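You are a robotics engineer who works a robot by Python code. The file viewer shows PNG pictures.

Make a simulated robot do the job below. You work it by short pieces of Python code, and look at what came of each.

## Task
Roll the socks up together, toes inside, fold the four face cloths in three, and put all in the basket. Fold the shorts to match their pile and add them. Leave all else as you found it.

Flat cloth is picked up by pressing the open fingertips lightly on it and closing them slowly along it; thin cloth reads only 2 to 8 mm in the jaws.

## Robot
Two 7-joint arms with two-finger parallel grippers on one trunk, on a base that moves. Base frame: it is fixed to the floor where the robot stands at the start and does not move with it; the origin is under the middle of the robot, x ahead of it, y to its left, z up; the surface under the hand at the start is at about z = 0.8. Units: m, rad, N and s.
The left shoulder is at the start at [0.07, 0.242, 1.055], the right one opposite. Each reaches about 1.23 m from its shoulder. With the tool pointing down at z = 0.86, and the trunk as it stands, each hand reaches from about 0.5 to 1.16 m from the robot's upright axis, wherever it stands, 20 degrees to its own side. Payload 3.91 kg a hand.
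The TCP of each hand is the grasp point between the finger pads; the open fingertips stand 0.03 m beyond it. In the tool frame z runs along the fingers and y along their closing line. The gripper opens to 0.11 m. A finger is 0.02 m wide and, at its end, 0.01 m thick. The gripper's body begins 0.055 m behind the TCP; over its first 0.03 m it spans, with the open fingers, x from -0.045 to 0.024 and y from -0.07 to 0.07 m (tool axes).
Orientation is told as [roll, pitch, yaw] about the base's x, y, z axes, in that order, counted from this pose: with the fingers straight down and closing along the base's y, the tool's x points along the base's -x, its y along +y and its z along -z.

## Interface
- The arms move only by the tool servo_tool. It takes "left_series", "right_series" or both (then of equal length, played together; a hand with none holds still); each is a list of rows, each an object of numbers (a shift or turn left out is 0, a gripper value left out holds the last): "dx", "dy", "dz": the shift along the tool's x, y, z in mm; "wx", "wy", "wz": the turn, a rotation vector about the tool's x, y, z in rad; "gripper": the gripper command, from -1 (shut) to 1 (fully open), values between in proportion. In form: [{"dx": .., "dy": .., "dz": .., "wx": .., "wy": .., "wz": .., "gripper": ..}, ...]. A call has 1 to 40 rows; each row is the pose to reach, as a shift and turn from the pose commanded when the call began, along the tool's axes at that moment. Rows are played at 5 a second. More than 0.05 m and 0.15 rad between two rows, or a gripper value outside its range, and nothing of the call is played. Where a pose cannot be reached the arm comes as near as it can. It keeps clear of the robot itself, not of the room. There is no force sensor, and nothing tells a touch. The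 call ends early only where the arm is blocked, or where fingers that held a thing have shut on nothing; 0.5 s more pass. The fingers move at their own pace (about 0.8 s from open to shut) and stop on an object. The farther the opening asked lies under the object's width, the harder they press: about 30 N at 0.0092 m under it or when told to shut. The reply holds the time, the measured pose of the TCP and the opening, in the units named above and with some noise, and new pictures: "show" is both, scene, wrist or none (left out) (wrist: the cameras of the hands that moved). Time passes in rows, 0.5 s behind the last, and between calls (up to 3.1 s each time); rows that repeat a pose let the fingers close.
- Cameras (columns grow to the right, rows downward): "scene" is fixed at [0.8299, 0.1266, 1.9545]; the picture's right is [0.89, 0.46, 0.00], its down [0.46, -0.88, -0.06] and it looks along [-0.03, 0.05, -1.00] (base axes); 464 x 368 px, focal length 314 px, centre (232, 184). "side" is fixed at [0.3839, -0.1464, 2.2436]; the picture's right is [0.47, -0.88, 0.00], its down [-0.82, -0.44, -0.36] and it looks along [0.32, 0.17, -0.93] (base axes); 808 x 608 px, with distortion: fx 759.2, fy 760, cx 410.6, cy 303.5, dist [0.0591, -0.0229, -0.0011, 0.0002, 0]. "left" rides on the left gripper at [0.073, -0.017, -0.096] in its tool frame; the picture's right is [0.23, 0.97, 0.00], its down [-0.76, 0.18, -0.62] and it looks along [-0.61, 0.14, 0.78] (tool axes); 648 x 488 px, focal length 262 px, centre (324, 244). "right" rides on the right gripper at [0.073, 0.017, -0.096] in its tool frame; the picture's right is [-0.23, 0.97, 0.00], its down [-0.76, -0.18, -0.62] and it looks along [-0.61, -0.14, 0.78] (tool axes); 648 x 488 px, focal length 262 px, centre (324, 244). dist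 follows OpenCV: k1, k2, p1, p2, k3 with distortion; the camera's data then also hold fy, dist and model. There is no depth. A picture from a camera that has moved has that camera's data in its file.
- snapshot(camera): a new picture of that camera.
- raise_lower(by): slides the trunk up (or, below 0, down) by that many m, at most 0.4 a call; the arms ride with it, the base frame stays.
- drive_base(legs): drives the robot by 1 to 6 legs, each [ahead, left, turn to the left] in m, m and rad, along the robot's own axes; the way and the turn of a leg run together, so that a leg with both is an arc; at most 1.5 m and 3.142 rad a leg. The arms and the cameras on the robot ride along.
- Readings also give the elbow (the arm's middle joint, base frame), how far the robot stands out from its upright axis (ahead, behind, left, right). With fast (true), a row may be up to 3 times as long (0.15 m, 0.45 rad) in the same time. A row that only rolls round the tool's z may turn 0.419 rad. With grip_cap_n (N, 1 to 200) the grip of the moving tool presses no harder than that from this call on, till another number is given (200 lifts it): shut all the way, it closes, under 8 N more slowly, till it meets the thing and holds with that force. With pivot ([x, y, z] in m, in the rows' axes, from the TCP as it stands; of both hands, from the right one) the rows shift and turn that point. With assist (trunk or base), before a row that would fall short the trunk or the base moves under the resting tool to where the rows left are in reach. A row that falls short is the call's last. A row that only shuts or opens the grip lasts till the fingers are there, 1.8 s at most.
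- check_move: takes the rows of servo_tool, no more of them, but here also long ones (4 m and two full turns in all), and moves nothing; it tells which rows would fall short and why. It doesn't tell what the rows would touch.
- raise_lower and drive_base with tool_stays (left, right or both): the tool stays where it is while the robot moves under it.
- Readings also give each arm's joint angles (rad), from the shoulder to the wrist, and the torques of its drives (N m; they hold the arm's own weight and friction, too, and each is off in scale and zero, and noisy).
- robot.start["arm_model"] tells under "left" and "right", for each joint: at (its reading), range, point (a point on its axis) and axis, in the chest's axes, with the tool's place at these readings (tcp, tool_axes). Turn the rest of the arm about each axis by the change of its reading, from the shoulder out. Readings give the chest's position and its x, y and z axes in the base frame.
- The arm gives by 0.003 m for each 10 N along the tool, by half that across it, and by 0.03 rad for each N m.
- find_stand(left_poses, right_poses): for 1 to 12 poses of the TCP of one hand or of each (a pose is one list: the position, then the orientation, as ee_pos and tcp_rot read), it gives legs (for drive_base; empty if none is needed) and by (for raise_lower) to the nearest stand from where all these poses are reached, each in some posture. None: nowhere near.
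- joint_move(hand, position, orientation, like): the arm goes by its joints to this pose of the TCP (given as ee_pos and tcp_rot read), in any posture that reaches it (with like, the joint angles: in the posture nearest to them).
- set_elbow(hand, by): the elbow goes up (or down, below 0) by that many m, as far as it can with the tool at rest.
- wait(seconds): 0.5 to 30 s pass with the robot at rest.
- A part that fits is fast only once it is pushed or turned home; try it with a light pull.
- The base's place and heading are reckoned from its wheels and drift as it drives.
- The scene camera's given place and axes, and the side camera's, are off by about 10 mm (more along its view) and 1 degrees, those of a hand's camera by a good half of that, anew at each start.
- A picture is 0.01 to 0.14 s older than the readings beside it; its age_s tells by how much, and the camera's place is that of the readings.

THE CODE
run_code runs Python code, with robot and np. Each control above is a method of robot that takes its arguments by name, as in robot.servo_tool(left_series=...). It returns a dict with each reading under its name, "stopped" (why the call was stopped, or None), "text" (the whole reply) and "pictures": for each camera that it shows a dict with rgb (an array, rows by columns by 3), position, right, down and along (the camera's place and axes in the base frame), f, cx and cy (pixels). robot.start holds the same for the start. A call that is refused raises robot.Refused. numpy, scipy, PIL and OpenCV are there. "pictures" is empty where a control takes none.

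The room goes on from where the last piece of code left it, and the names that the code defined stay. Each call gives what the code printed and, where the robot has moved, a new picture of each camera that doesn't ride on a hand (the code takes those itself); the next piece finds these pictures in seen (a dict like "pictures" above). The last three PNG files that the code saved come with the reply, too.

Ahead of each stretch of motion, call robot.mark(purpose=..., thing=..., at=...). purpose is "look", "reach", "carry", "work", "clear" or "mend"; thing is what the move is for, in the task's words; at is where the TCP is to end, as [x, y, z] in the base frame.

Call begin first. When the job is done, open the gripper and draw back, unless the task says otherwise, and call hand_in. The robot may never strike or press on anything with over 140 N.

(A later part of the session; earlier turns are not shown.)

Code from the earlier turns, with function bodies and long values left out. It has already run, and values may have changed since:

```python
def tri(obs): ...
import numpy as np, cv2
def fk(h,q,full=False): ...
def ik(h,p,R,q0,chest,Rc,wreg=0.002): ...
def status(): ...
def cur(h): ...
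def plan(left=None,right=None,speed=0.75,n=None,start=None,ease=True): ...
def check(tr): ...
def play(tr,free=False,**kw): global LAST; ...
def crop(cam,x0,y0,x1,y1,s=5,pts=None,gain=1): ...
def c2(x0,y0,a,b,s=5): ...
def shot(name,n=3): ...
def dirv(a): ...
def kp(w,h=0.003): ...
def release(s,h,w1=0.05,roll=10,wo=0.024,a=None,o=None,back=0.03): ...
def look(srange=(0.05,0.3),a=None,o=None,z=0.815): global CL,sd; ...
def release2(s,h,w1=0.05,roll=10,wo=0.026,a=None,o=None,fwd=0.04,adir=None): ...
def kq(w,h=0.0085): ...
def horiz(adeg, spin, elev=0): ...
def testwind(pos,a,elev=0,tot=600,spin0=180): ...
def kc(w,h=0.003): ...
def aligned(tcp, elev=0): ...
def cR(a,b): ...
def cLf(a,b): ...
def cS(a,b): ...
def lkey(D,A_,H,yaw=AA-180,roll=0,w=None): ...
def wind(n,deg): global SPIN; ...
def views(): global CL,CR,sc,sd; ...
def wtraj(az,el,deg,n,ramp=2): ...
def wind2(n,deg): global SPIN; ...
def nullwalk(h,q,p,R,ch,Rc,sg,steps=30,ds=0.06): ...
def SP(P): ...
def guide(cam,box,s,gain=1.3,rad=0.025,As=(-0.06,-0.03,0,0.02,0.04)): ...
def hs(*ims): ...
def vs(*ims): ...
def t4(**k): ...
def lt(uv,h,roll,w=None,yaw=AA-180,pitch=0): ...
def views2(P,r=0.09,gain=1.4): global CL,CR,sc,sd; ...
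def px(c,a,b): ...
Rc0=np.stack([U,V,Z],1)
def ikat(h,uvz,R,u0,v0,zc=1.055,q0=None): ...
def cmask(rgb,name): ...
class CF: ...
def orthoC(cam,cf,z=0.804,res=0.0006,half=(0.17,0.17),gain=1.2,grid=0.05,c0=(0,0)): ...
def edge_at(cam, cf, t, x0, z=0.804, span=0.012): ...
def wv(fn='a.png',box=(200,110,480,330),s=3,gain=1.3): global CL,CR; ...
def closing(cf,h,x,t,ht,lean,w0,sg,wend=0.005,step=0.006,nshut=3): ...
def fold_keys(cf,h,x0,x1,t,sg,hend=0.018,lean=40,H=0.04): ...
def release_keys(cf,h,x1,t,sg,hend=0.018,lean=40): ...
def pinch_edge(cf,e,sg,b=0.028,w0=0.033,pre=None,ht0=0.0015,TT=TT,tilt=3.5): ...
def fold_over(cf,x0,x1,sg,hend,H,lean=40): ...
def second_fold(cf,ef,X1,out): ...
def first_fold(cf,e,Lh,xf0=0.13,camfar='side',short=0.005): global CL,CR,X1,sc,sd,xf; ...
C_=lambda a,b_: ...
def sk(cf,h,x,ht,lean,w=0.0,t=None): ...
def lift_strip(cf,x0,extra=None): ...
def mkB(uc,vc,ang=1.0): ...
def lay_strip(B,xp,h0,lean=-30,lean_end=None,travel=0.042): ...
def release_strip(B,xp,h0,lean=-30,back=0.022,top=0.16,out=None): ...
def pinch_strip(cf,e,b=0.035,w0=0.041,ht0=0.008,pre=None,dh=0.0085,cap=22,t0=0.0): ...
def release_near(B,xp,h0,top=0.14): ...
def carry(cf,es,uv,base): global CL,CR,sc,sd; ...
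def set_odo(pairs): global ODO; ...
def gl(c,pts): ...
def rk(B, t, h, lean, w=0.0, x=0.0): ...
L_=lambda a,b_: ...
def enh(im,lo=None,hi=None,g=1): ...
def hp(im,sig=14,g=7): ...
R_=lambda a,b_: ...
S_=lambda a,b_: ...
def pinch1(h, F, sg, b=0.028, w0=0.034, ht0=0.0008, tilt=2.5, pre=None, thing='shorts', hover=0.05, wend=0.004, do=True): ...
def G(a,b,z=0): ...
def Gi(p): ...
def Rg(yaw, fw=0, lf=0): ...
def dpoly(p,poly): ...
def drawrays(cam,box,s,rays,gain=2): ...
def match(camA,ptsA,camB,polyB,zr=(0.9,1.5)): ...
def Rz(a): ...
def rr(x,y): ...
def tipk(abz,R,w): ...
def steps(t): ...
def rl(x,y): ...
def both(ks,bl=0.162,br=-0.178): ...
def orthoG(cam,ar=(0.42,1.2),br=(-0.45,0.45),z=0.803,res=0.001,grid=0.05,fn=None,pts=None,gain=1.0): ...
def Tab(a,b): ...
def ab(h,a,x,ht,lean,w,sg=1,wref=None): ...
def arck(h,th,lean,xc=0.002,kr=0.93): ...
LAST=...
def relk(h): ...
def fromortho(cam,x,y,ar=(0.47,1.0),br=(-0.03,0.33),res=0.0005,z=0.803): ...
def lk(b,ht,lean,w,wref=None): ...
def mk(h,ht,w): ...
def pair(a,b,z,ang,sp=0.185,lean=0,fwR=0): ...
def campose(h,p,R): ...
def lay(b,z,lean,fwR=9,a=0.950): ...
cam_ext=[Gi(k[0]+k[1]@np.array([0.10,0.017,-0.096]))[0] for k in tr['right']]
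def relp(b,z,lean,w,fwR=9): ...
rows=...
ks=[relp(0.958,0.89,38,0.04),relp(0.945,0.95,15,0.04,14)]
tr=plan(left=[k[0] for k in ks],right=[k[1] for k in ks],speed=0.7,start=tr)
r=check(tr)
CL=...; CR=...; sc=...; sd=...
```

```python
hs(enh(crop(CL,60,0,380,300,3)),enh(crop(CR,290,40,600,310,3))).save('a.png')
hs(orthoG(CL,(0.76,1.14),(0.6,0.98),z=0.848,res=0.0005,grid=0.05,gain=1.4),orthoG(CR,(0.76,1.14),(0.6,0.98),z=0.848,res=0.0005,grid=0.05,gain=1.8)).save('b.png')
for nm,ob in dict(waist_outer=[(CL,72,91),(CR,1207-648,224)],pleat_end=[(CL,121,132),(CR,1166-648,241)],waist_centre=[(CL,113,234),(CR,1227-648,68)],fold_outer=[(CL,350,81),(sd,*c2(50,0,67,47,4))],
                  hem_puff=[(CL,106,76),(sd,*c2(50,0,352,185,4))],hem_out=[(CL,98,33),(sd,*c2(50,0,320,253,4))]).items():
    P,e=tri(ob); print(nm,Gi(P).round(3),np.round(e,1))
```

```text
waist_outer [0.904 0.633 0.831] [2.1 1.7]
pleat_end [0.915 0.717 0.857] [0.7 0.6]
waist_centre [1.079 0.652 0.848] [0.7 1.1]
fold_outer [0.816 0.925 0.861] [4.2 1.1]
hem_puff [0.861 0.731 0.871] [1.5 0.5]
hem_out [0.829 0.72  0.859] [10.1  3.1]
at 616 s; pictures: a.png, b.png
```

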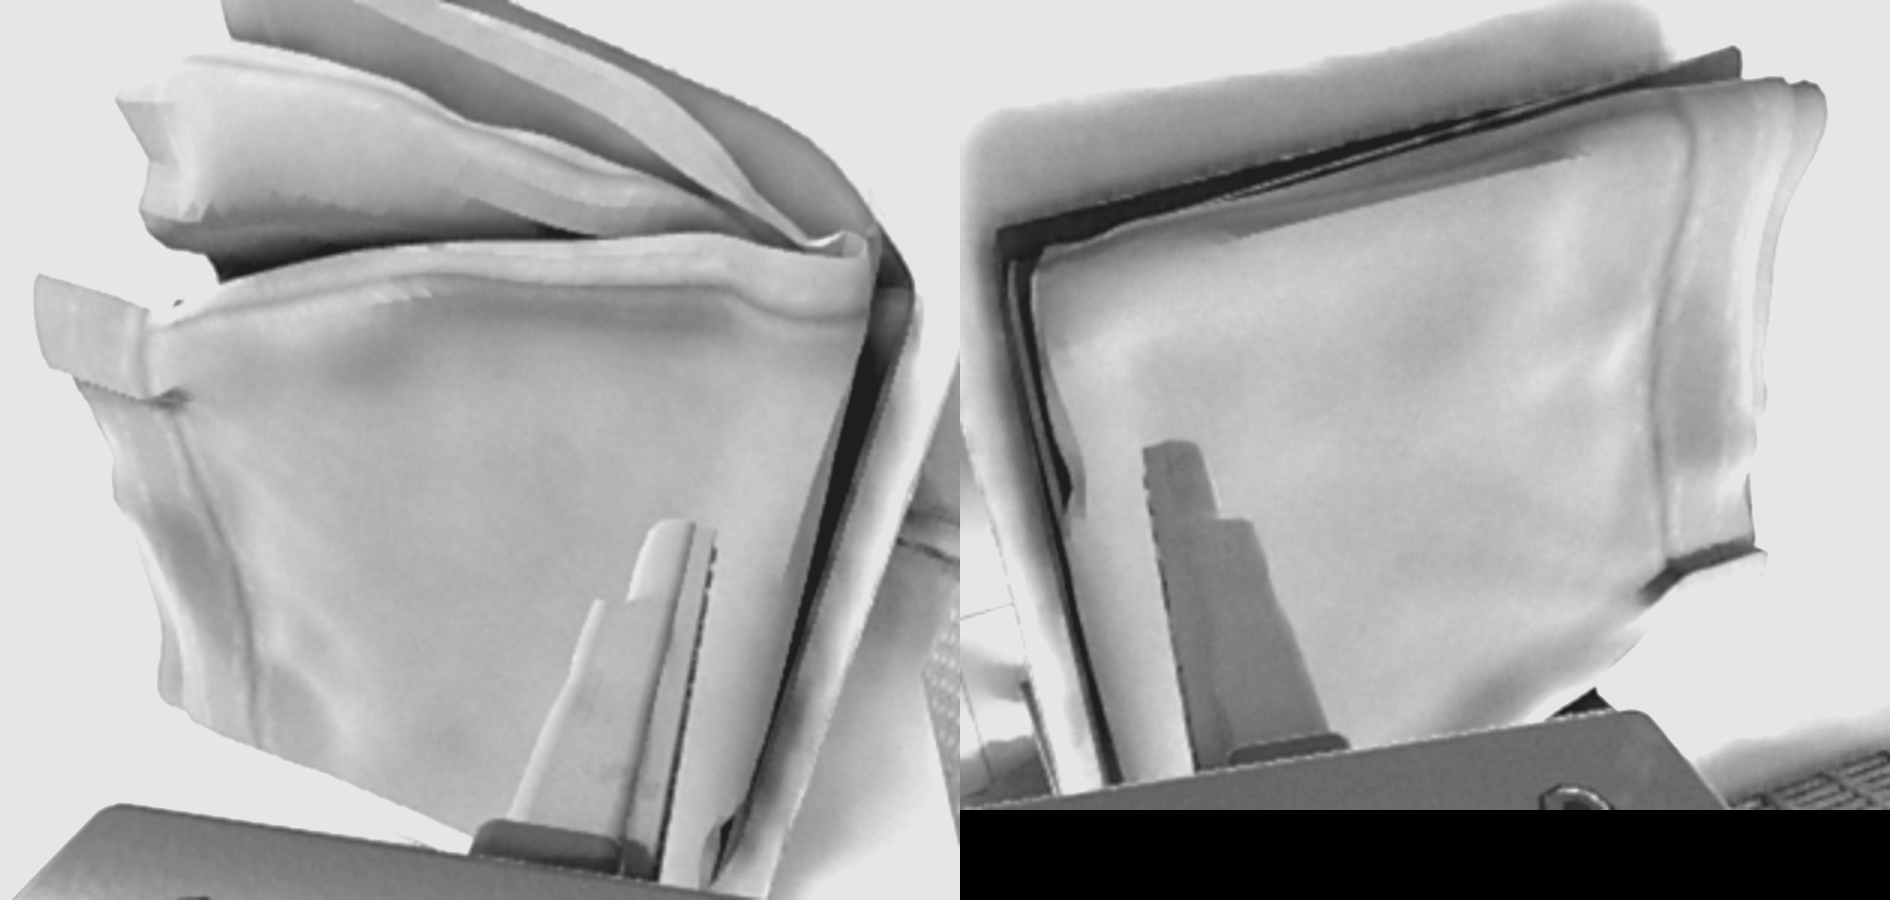

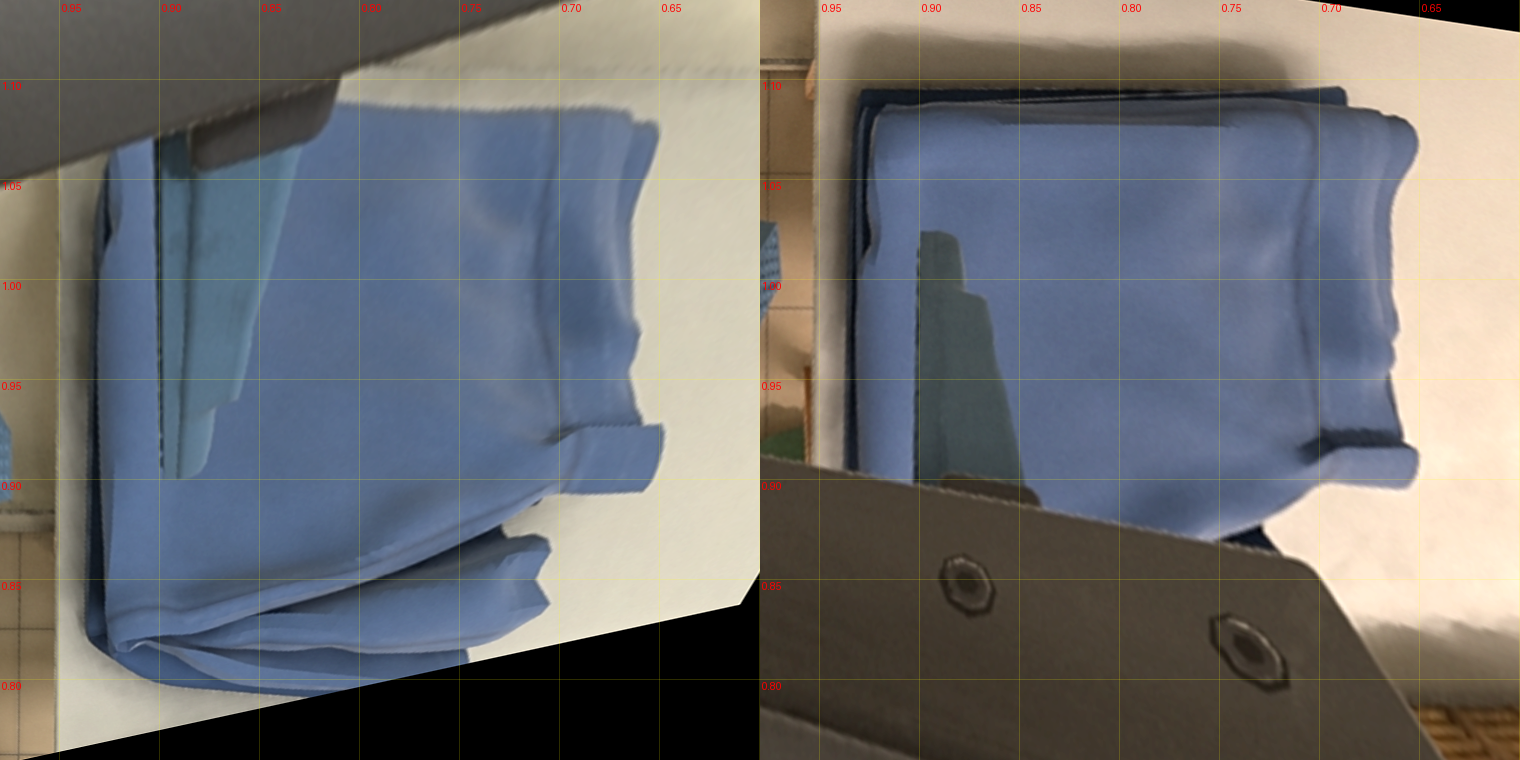

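```python
trR=plan(right=[tipk((1.02,0.80,1.01),Rg(170,14),0.06),tipk((0.95,0.58,1.05),Rg(150,10),0.09),tipk((0.76,0.46,1.07),Rg(125,5),0.11)],speed=0.85)['right']
Rp=Rg(0,0); wp=0.055
trLf=[cur('left')]*4+plan(left=[tipk((0.855,0.86,0.945),Rg(0,0,-6),wp),tipk((0.853,0.785,0.89),Rp,wp)],speed=0.55)['left']
trLf+=[tipk((0.853,0.785,z),Rp,wp) for z in (0.868,0.85,0.838)]+[tipk((0.849,0.785,0.831),Rp,wp),tipk((0.843,0.785,0.829),Rp,wp),tipk((0.837,0.785,0.828),Rp,wp),tipk((0.837,0.785,0.828),Rp,wp),tipk((0.836,0.785,0.842),Rp,wp)]
trLf+=plan(left=[tipk((0.835,0.80,0.90),Rp,wp),tipk((0.83,0.87,0.97),Rp,0.07)],speed=0.7,start={'left':trLf})['left'][len(trLf):]
n=max(len(trR),len(trLf)); tr=dict(left=trLf+[trLf[-1]]*(n-len(trLf)),right=trR+[trR[-1]]*(n-len(trR)))
print(n,len(trR),steps(tr['left']),steps(tr['right']))
def segd(p,a,b): t=np.clip((p-a)@(b-a)/((b-a)@(b-a)),0,1); return np.linalg.norm(a+t*(b-a)-p)
q=np.array(LAST['right_joint angles']); dm=[]
for l,r_ in zip(tr['left'][:20],tr['right'][:20]):
    Rc=Rz(-4)@Rc0; ch=np.array(LAST['chest position']); q,e=ik('right',r_[0],r_[1],q,ch,Rc); el=ch+Rc@fk('right',q,True)[2][3]
    dm.append(round(float(segd(l[0]-0.19*l[1][:,2],el,r_[0]-0.19*r_[1][:,2])),2))
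print(dm); r=check(tr)
robot.mark(purpose='work',thing='shorts',at=G(0.84,0.785,0.858).tolist())
if 'every row' in r['text'] and min(dm)>=0.13:
    play(tr); status(); print(Gi(LAST['left_elbow']),Gi(LAST['right_elbow']))
    CL=shot('left',3);CR=shot('right',3); sd=shot('side',8); sc=shot('scene',8)
    hs(crop(CL,0,0,648,400,1,gain=1.4),crop(CR,0,0,648,400,1,gain=1.8)).save('a.png')
    hs(crop(sd,50,0,280,120,4,gain=2),crop(sc,370,0,464,120,4,gain=1.7)).save('b.png')
```

```text
24 15 (np.float64(0.03874267620075123), 0.05378212691721369) (np.float64(0.050972473431897466), 0.09156567905534761)
[0.13, 0.15, 0.17, 0.21, 0.23, 0.24, 0.24, 0.26, 0.28, 0.29, 0.3, 0.33, 0.37, 0.4, 0.42, 0.42, 0.42, 0.42, 0.41, 0.4]
every row is in reach
Traceback (most recent call last):
  File "code222", line 17, in <module>
    play(tr); status(); print(Gi(LAST['left_elbow']),Gi(LAST['right_elbow']))
    ~~~~^^^^
  File "code7", line 60, in play
    LAST=robot.servo_tool(**{h+'_series':rows_of(h,t) for h,t in part.items()},**kw)
Refused: row 7 steps farther than a row can; nothing moved
at 616 s; pictures: scene, side
```

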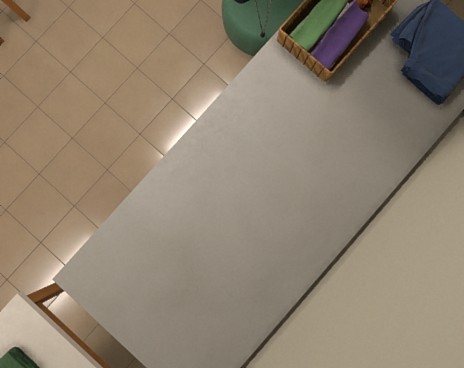

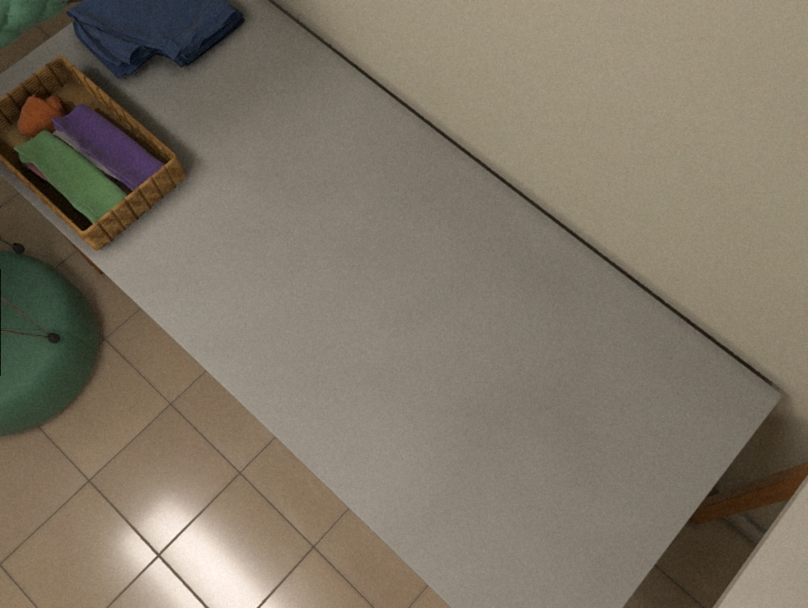

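```python
trR=plan(right=[tipk((1.02,0.80,1.01),Rg(170,14),0.06),tipk((0.95,0.58,1.05),Rg(150,10),0.09),tipk((0.76,0.46,1.07),Rg(125,5),0.11)],n=17)['right']
n=max(len(trR),len(trLf)); tr=dict(left=trLf+[trLf[-1]]*(n-len(trLf)),right=trR+[trR[-1]]*(n-len(trR))); print(steps(tr['right']))
robot.mark(purpose='work',thing='shorts',at=G(0.84,0.785,0.858).tolist())
play(tr); status(); print(Gi(LAST['left_elbow']),Gi(LAST['right_elbow']))
CL=shot('left',3);CR=shot('right',3); sd=shot('side',8); sc=shot('scene',8)
hs(crop(CL,0,0,648,400,1,gain=1.4),crop(CR,0,0,648,400,1,gain=1.8)).save('a.png')
hs(crop(sd,50,0,280,120,4,gain=2),crop(sc,370,0,464,120,4,gain=1.7)).save('b.png')
```

```text
(np.float64(0.04498502330443357), 0.08269420956666022)
left T [0.888 1.243 1.   ] err mm [-0.2  3.1 -0.2] rot err [-0.001 -0.002 -0.   ] w 0.0704 q [ 1.52  0.5  -1.62  1.89  1.49 -1.51  1.4 ]
right T [0.787 0.837 1.101] err mm [-0.8  1.1  0.9] rot err [-0.002  0.001  0.002] w 0.108 q [ 1.79  1.34 -1.72  2.15  1.57 -1.53 -1.38]
clock 621.6 stopped None chest [0.205 1.31  1.254]
[0.697 1.362 1.227] [0.353 0.134 1.283]
at 622 s; pictures: scene, side, a.png, b.png
```

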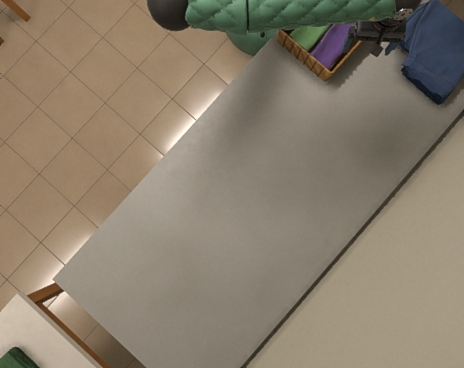

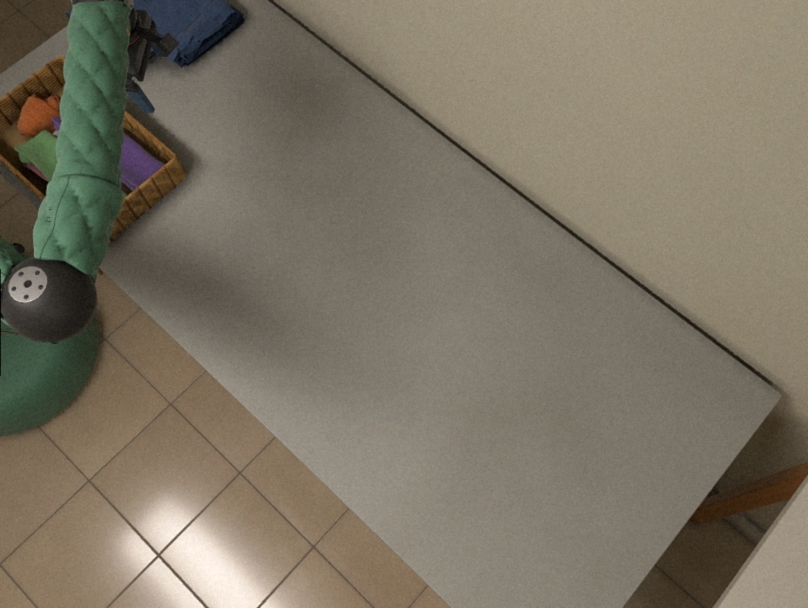

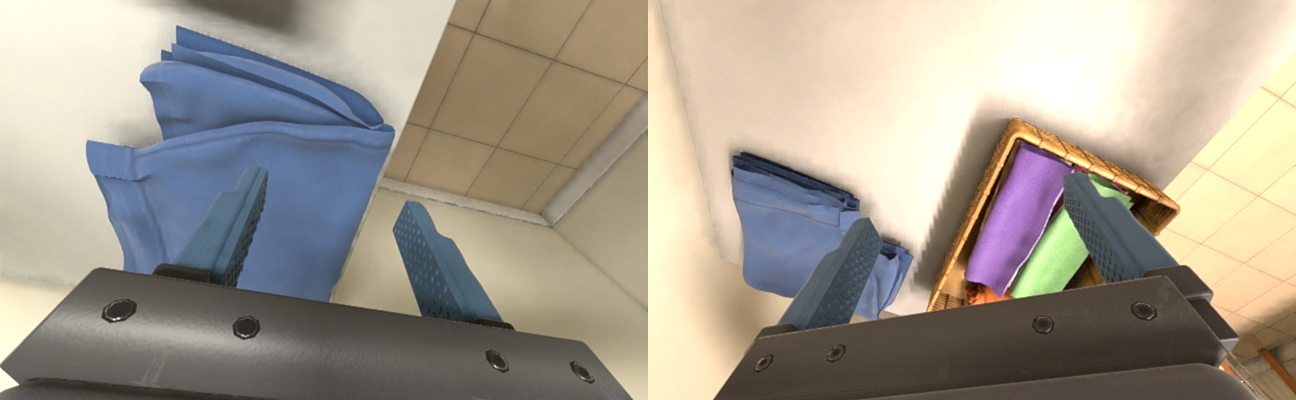

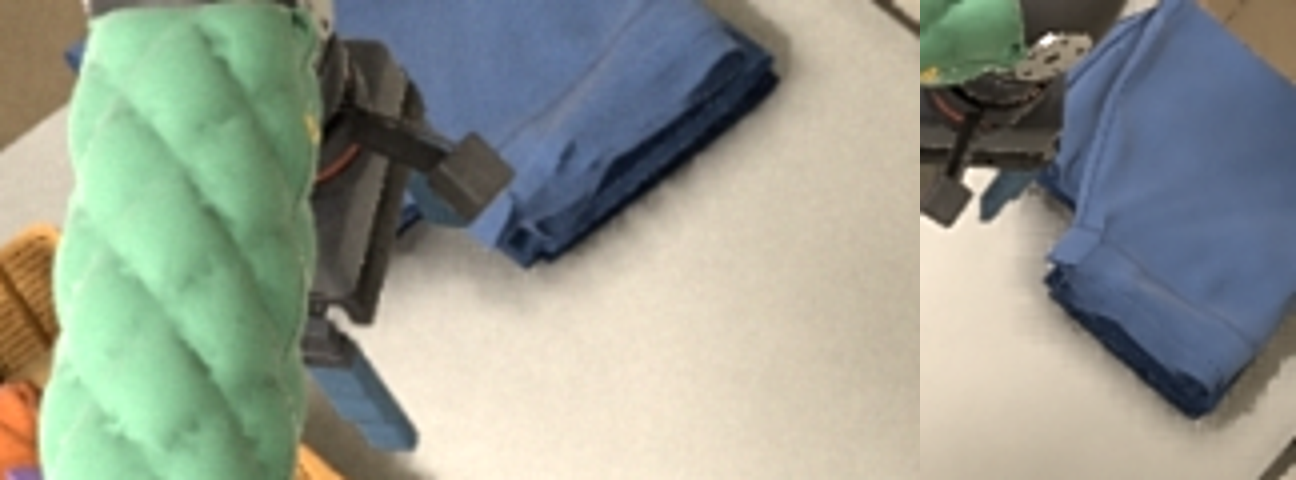

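```python
tr=plan(left=[tipk((0.66,0.93,1.13),Rg(-10,0),0.11)],right=[tipk((0.60,0.47,1.13),Rg(115,0),0.11)],speed=0.7); r=check(tr)
robot.mark(purpose='clear',thing='shorts',at=tr['left'][-1][0].tolist())
if 'every row' in r['text']:
    play(tr); status(); print(Gi(LAST['left_elbow']),Gi(LAST['right_elbow']))
CL=shot('left',3);CR=shot('right',3); sd=shot('side',8); sc=shot('scene',8)
hs(crop(CL,0,0,648,330,1,gain=1.4),crop(CR,0,0,648,330,1,gain=1.8)).save('a.png')
hs(crop(sd,0,0,280,260,3,gain=2),crop(sc,270,0,464,120,4,gain=1.7)).save('b.png')
crop(CL,60,0,420,330,3,gain=1.5).save('c.png')
```

```text
every row is in reach
left T [0.723 1.314 1.16 ] err mm [-0.8  2.1  0.4] rot err [-0.002  0.001  0.003] w 0.11 q [ 1.69  0.65 -1.47  2.29  1.75 -1.64  1.48]
right T [0.63  0.858 1.161] err mm [-0.8  1.   0.6] rot err [ 0.    -0.002 -0.001] w 0.108 q [ 1.85  1.53 -1.6   2.42  1.76 -1.72 -1.11]
clock 624.2 stopped None chest [0.203 1.31  1.255]
[0.653 1.435 1.314] [0.253 0.113 1.27 ]
at 624 s; pictures: scene, side, a.png, b.png, c.png
```

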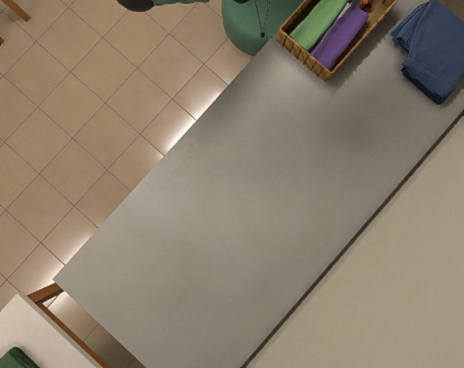

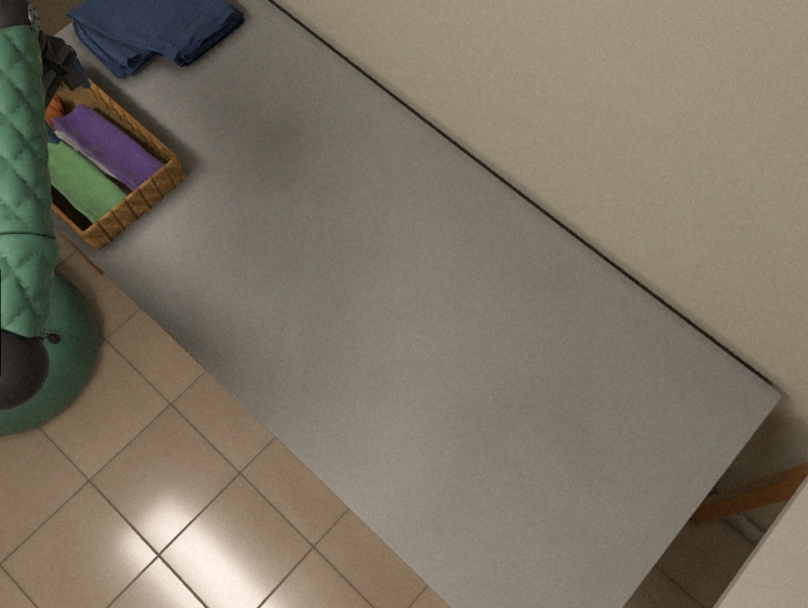

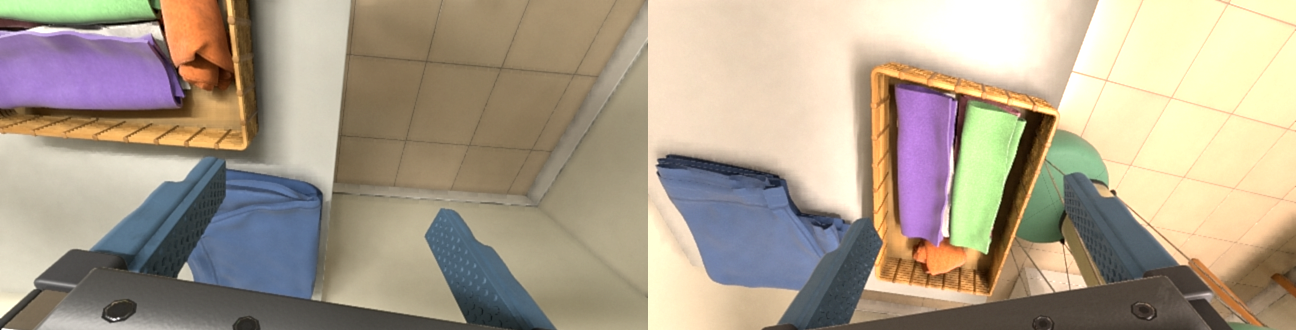

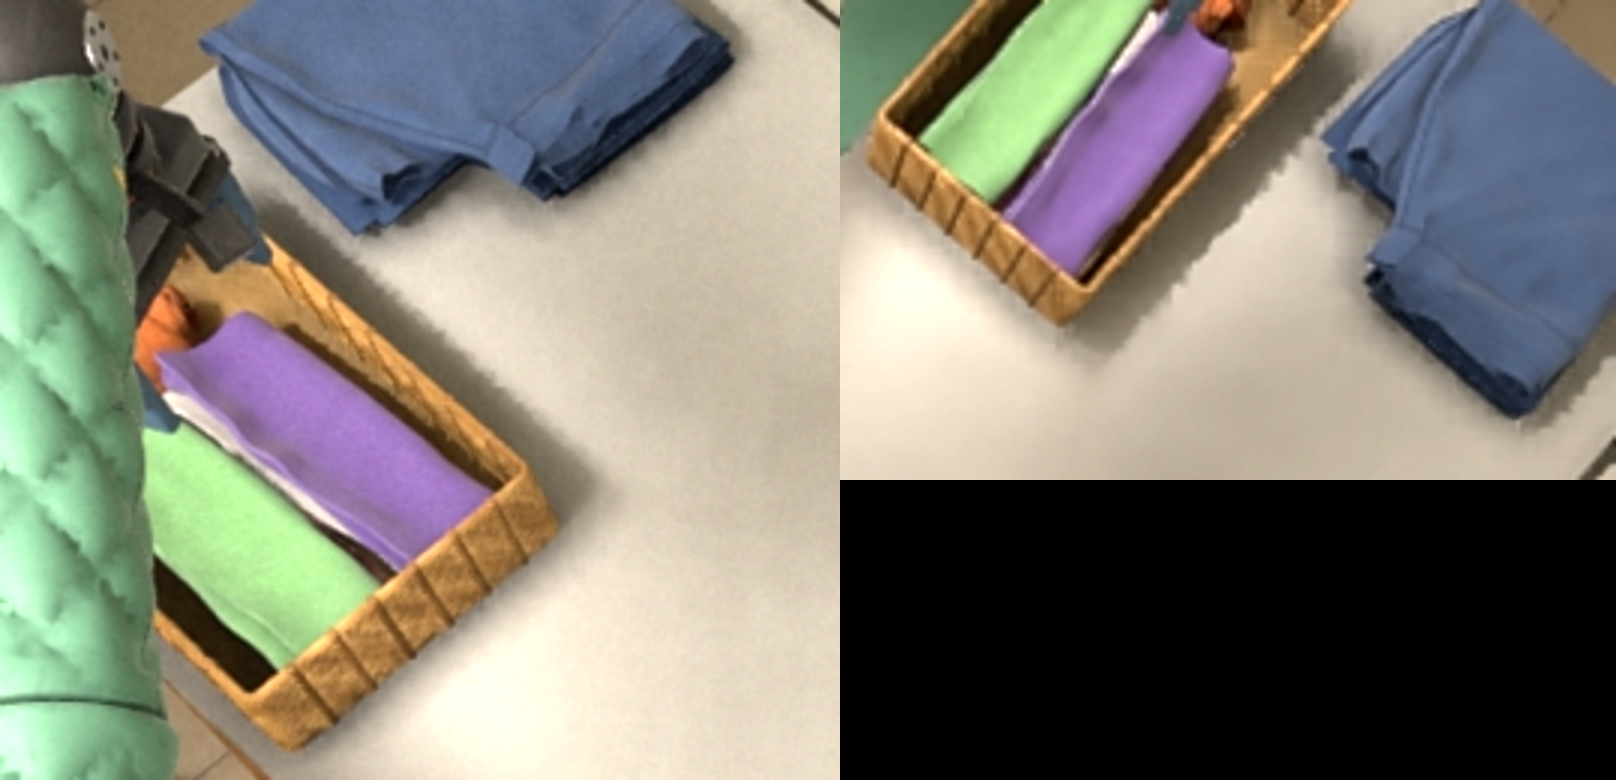

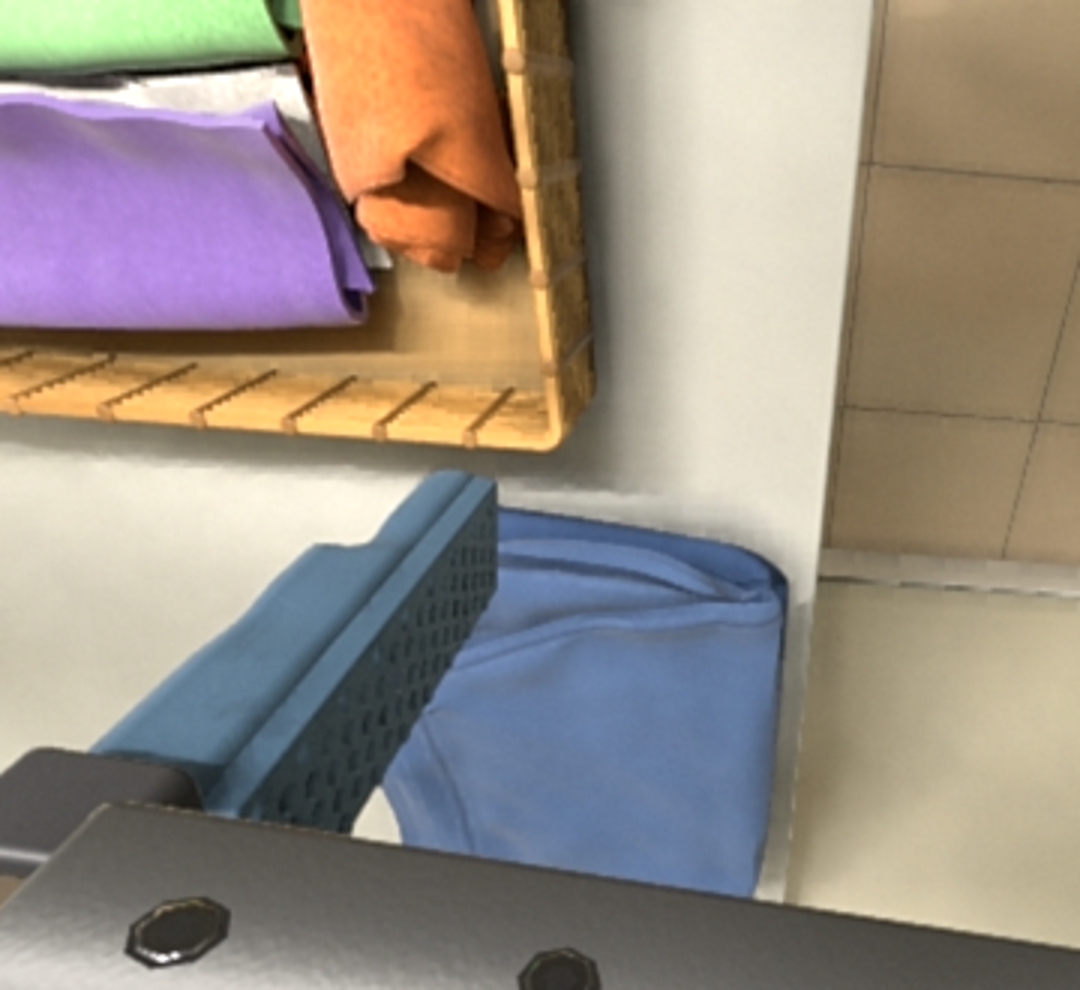

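Request:
hand_in()

```text
Handed in.
```

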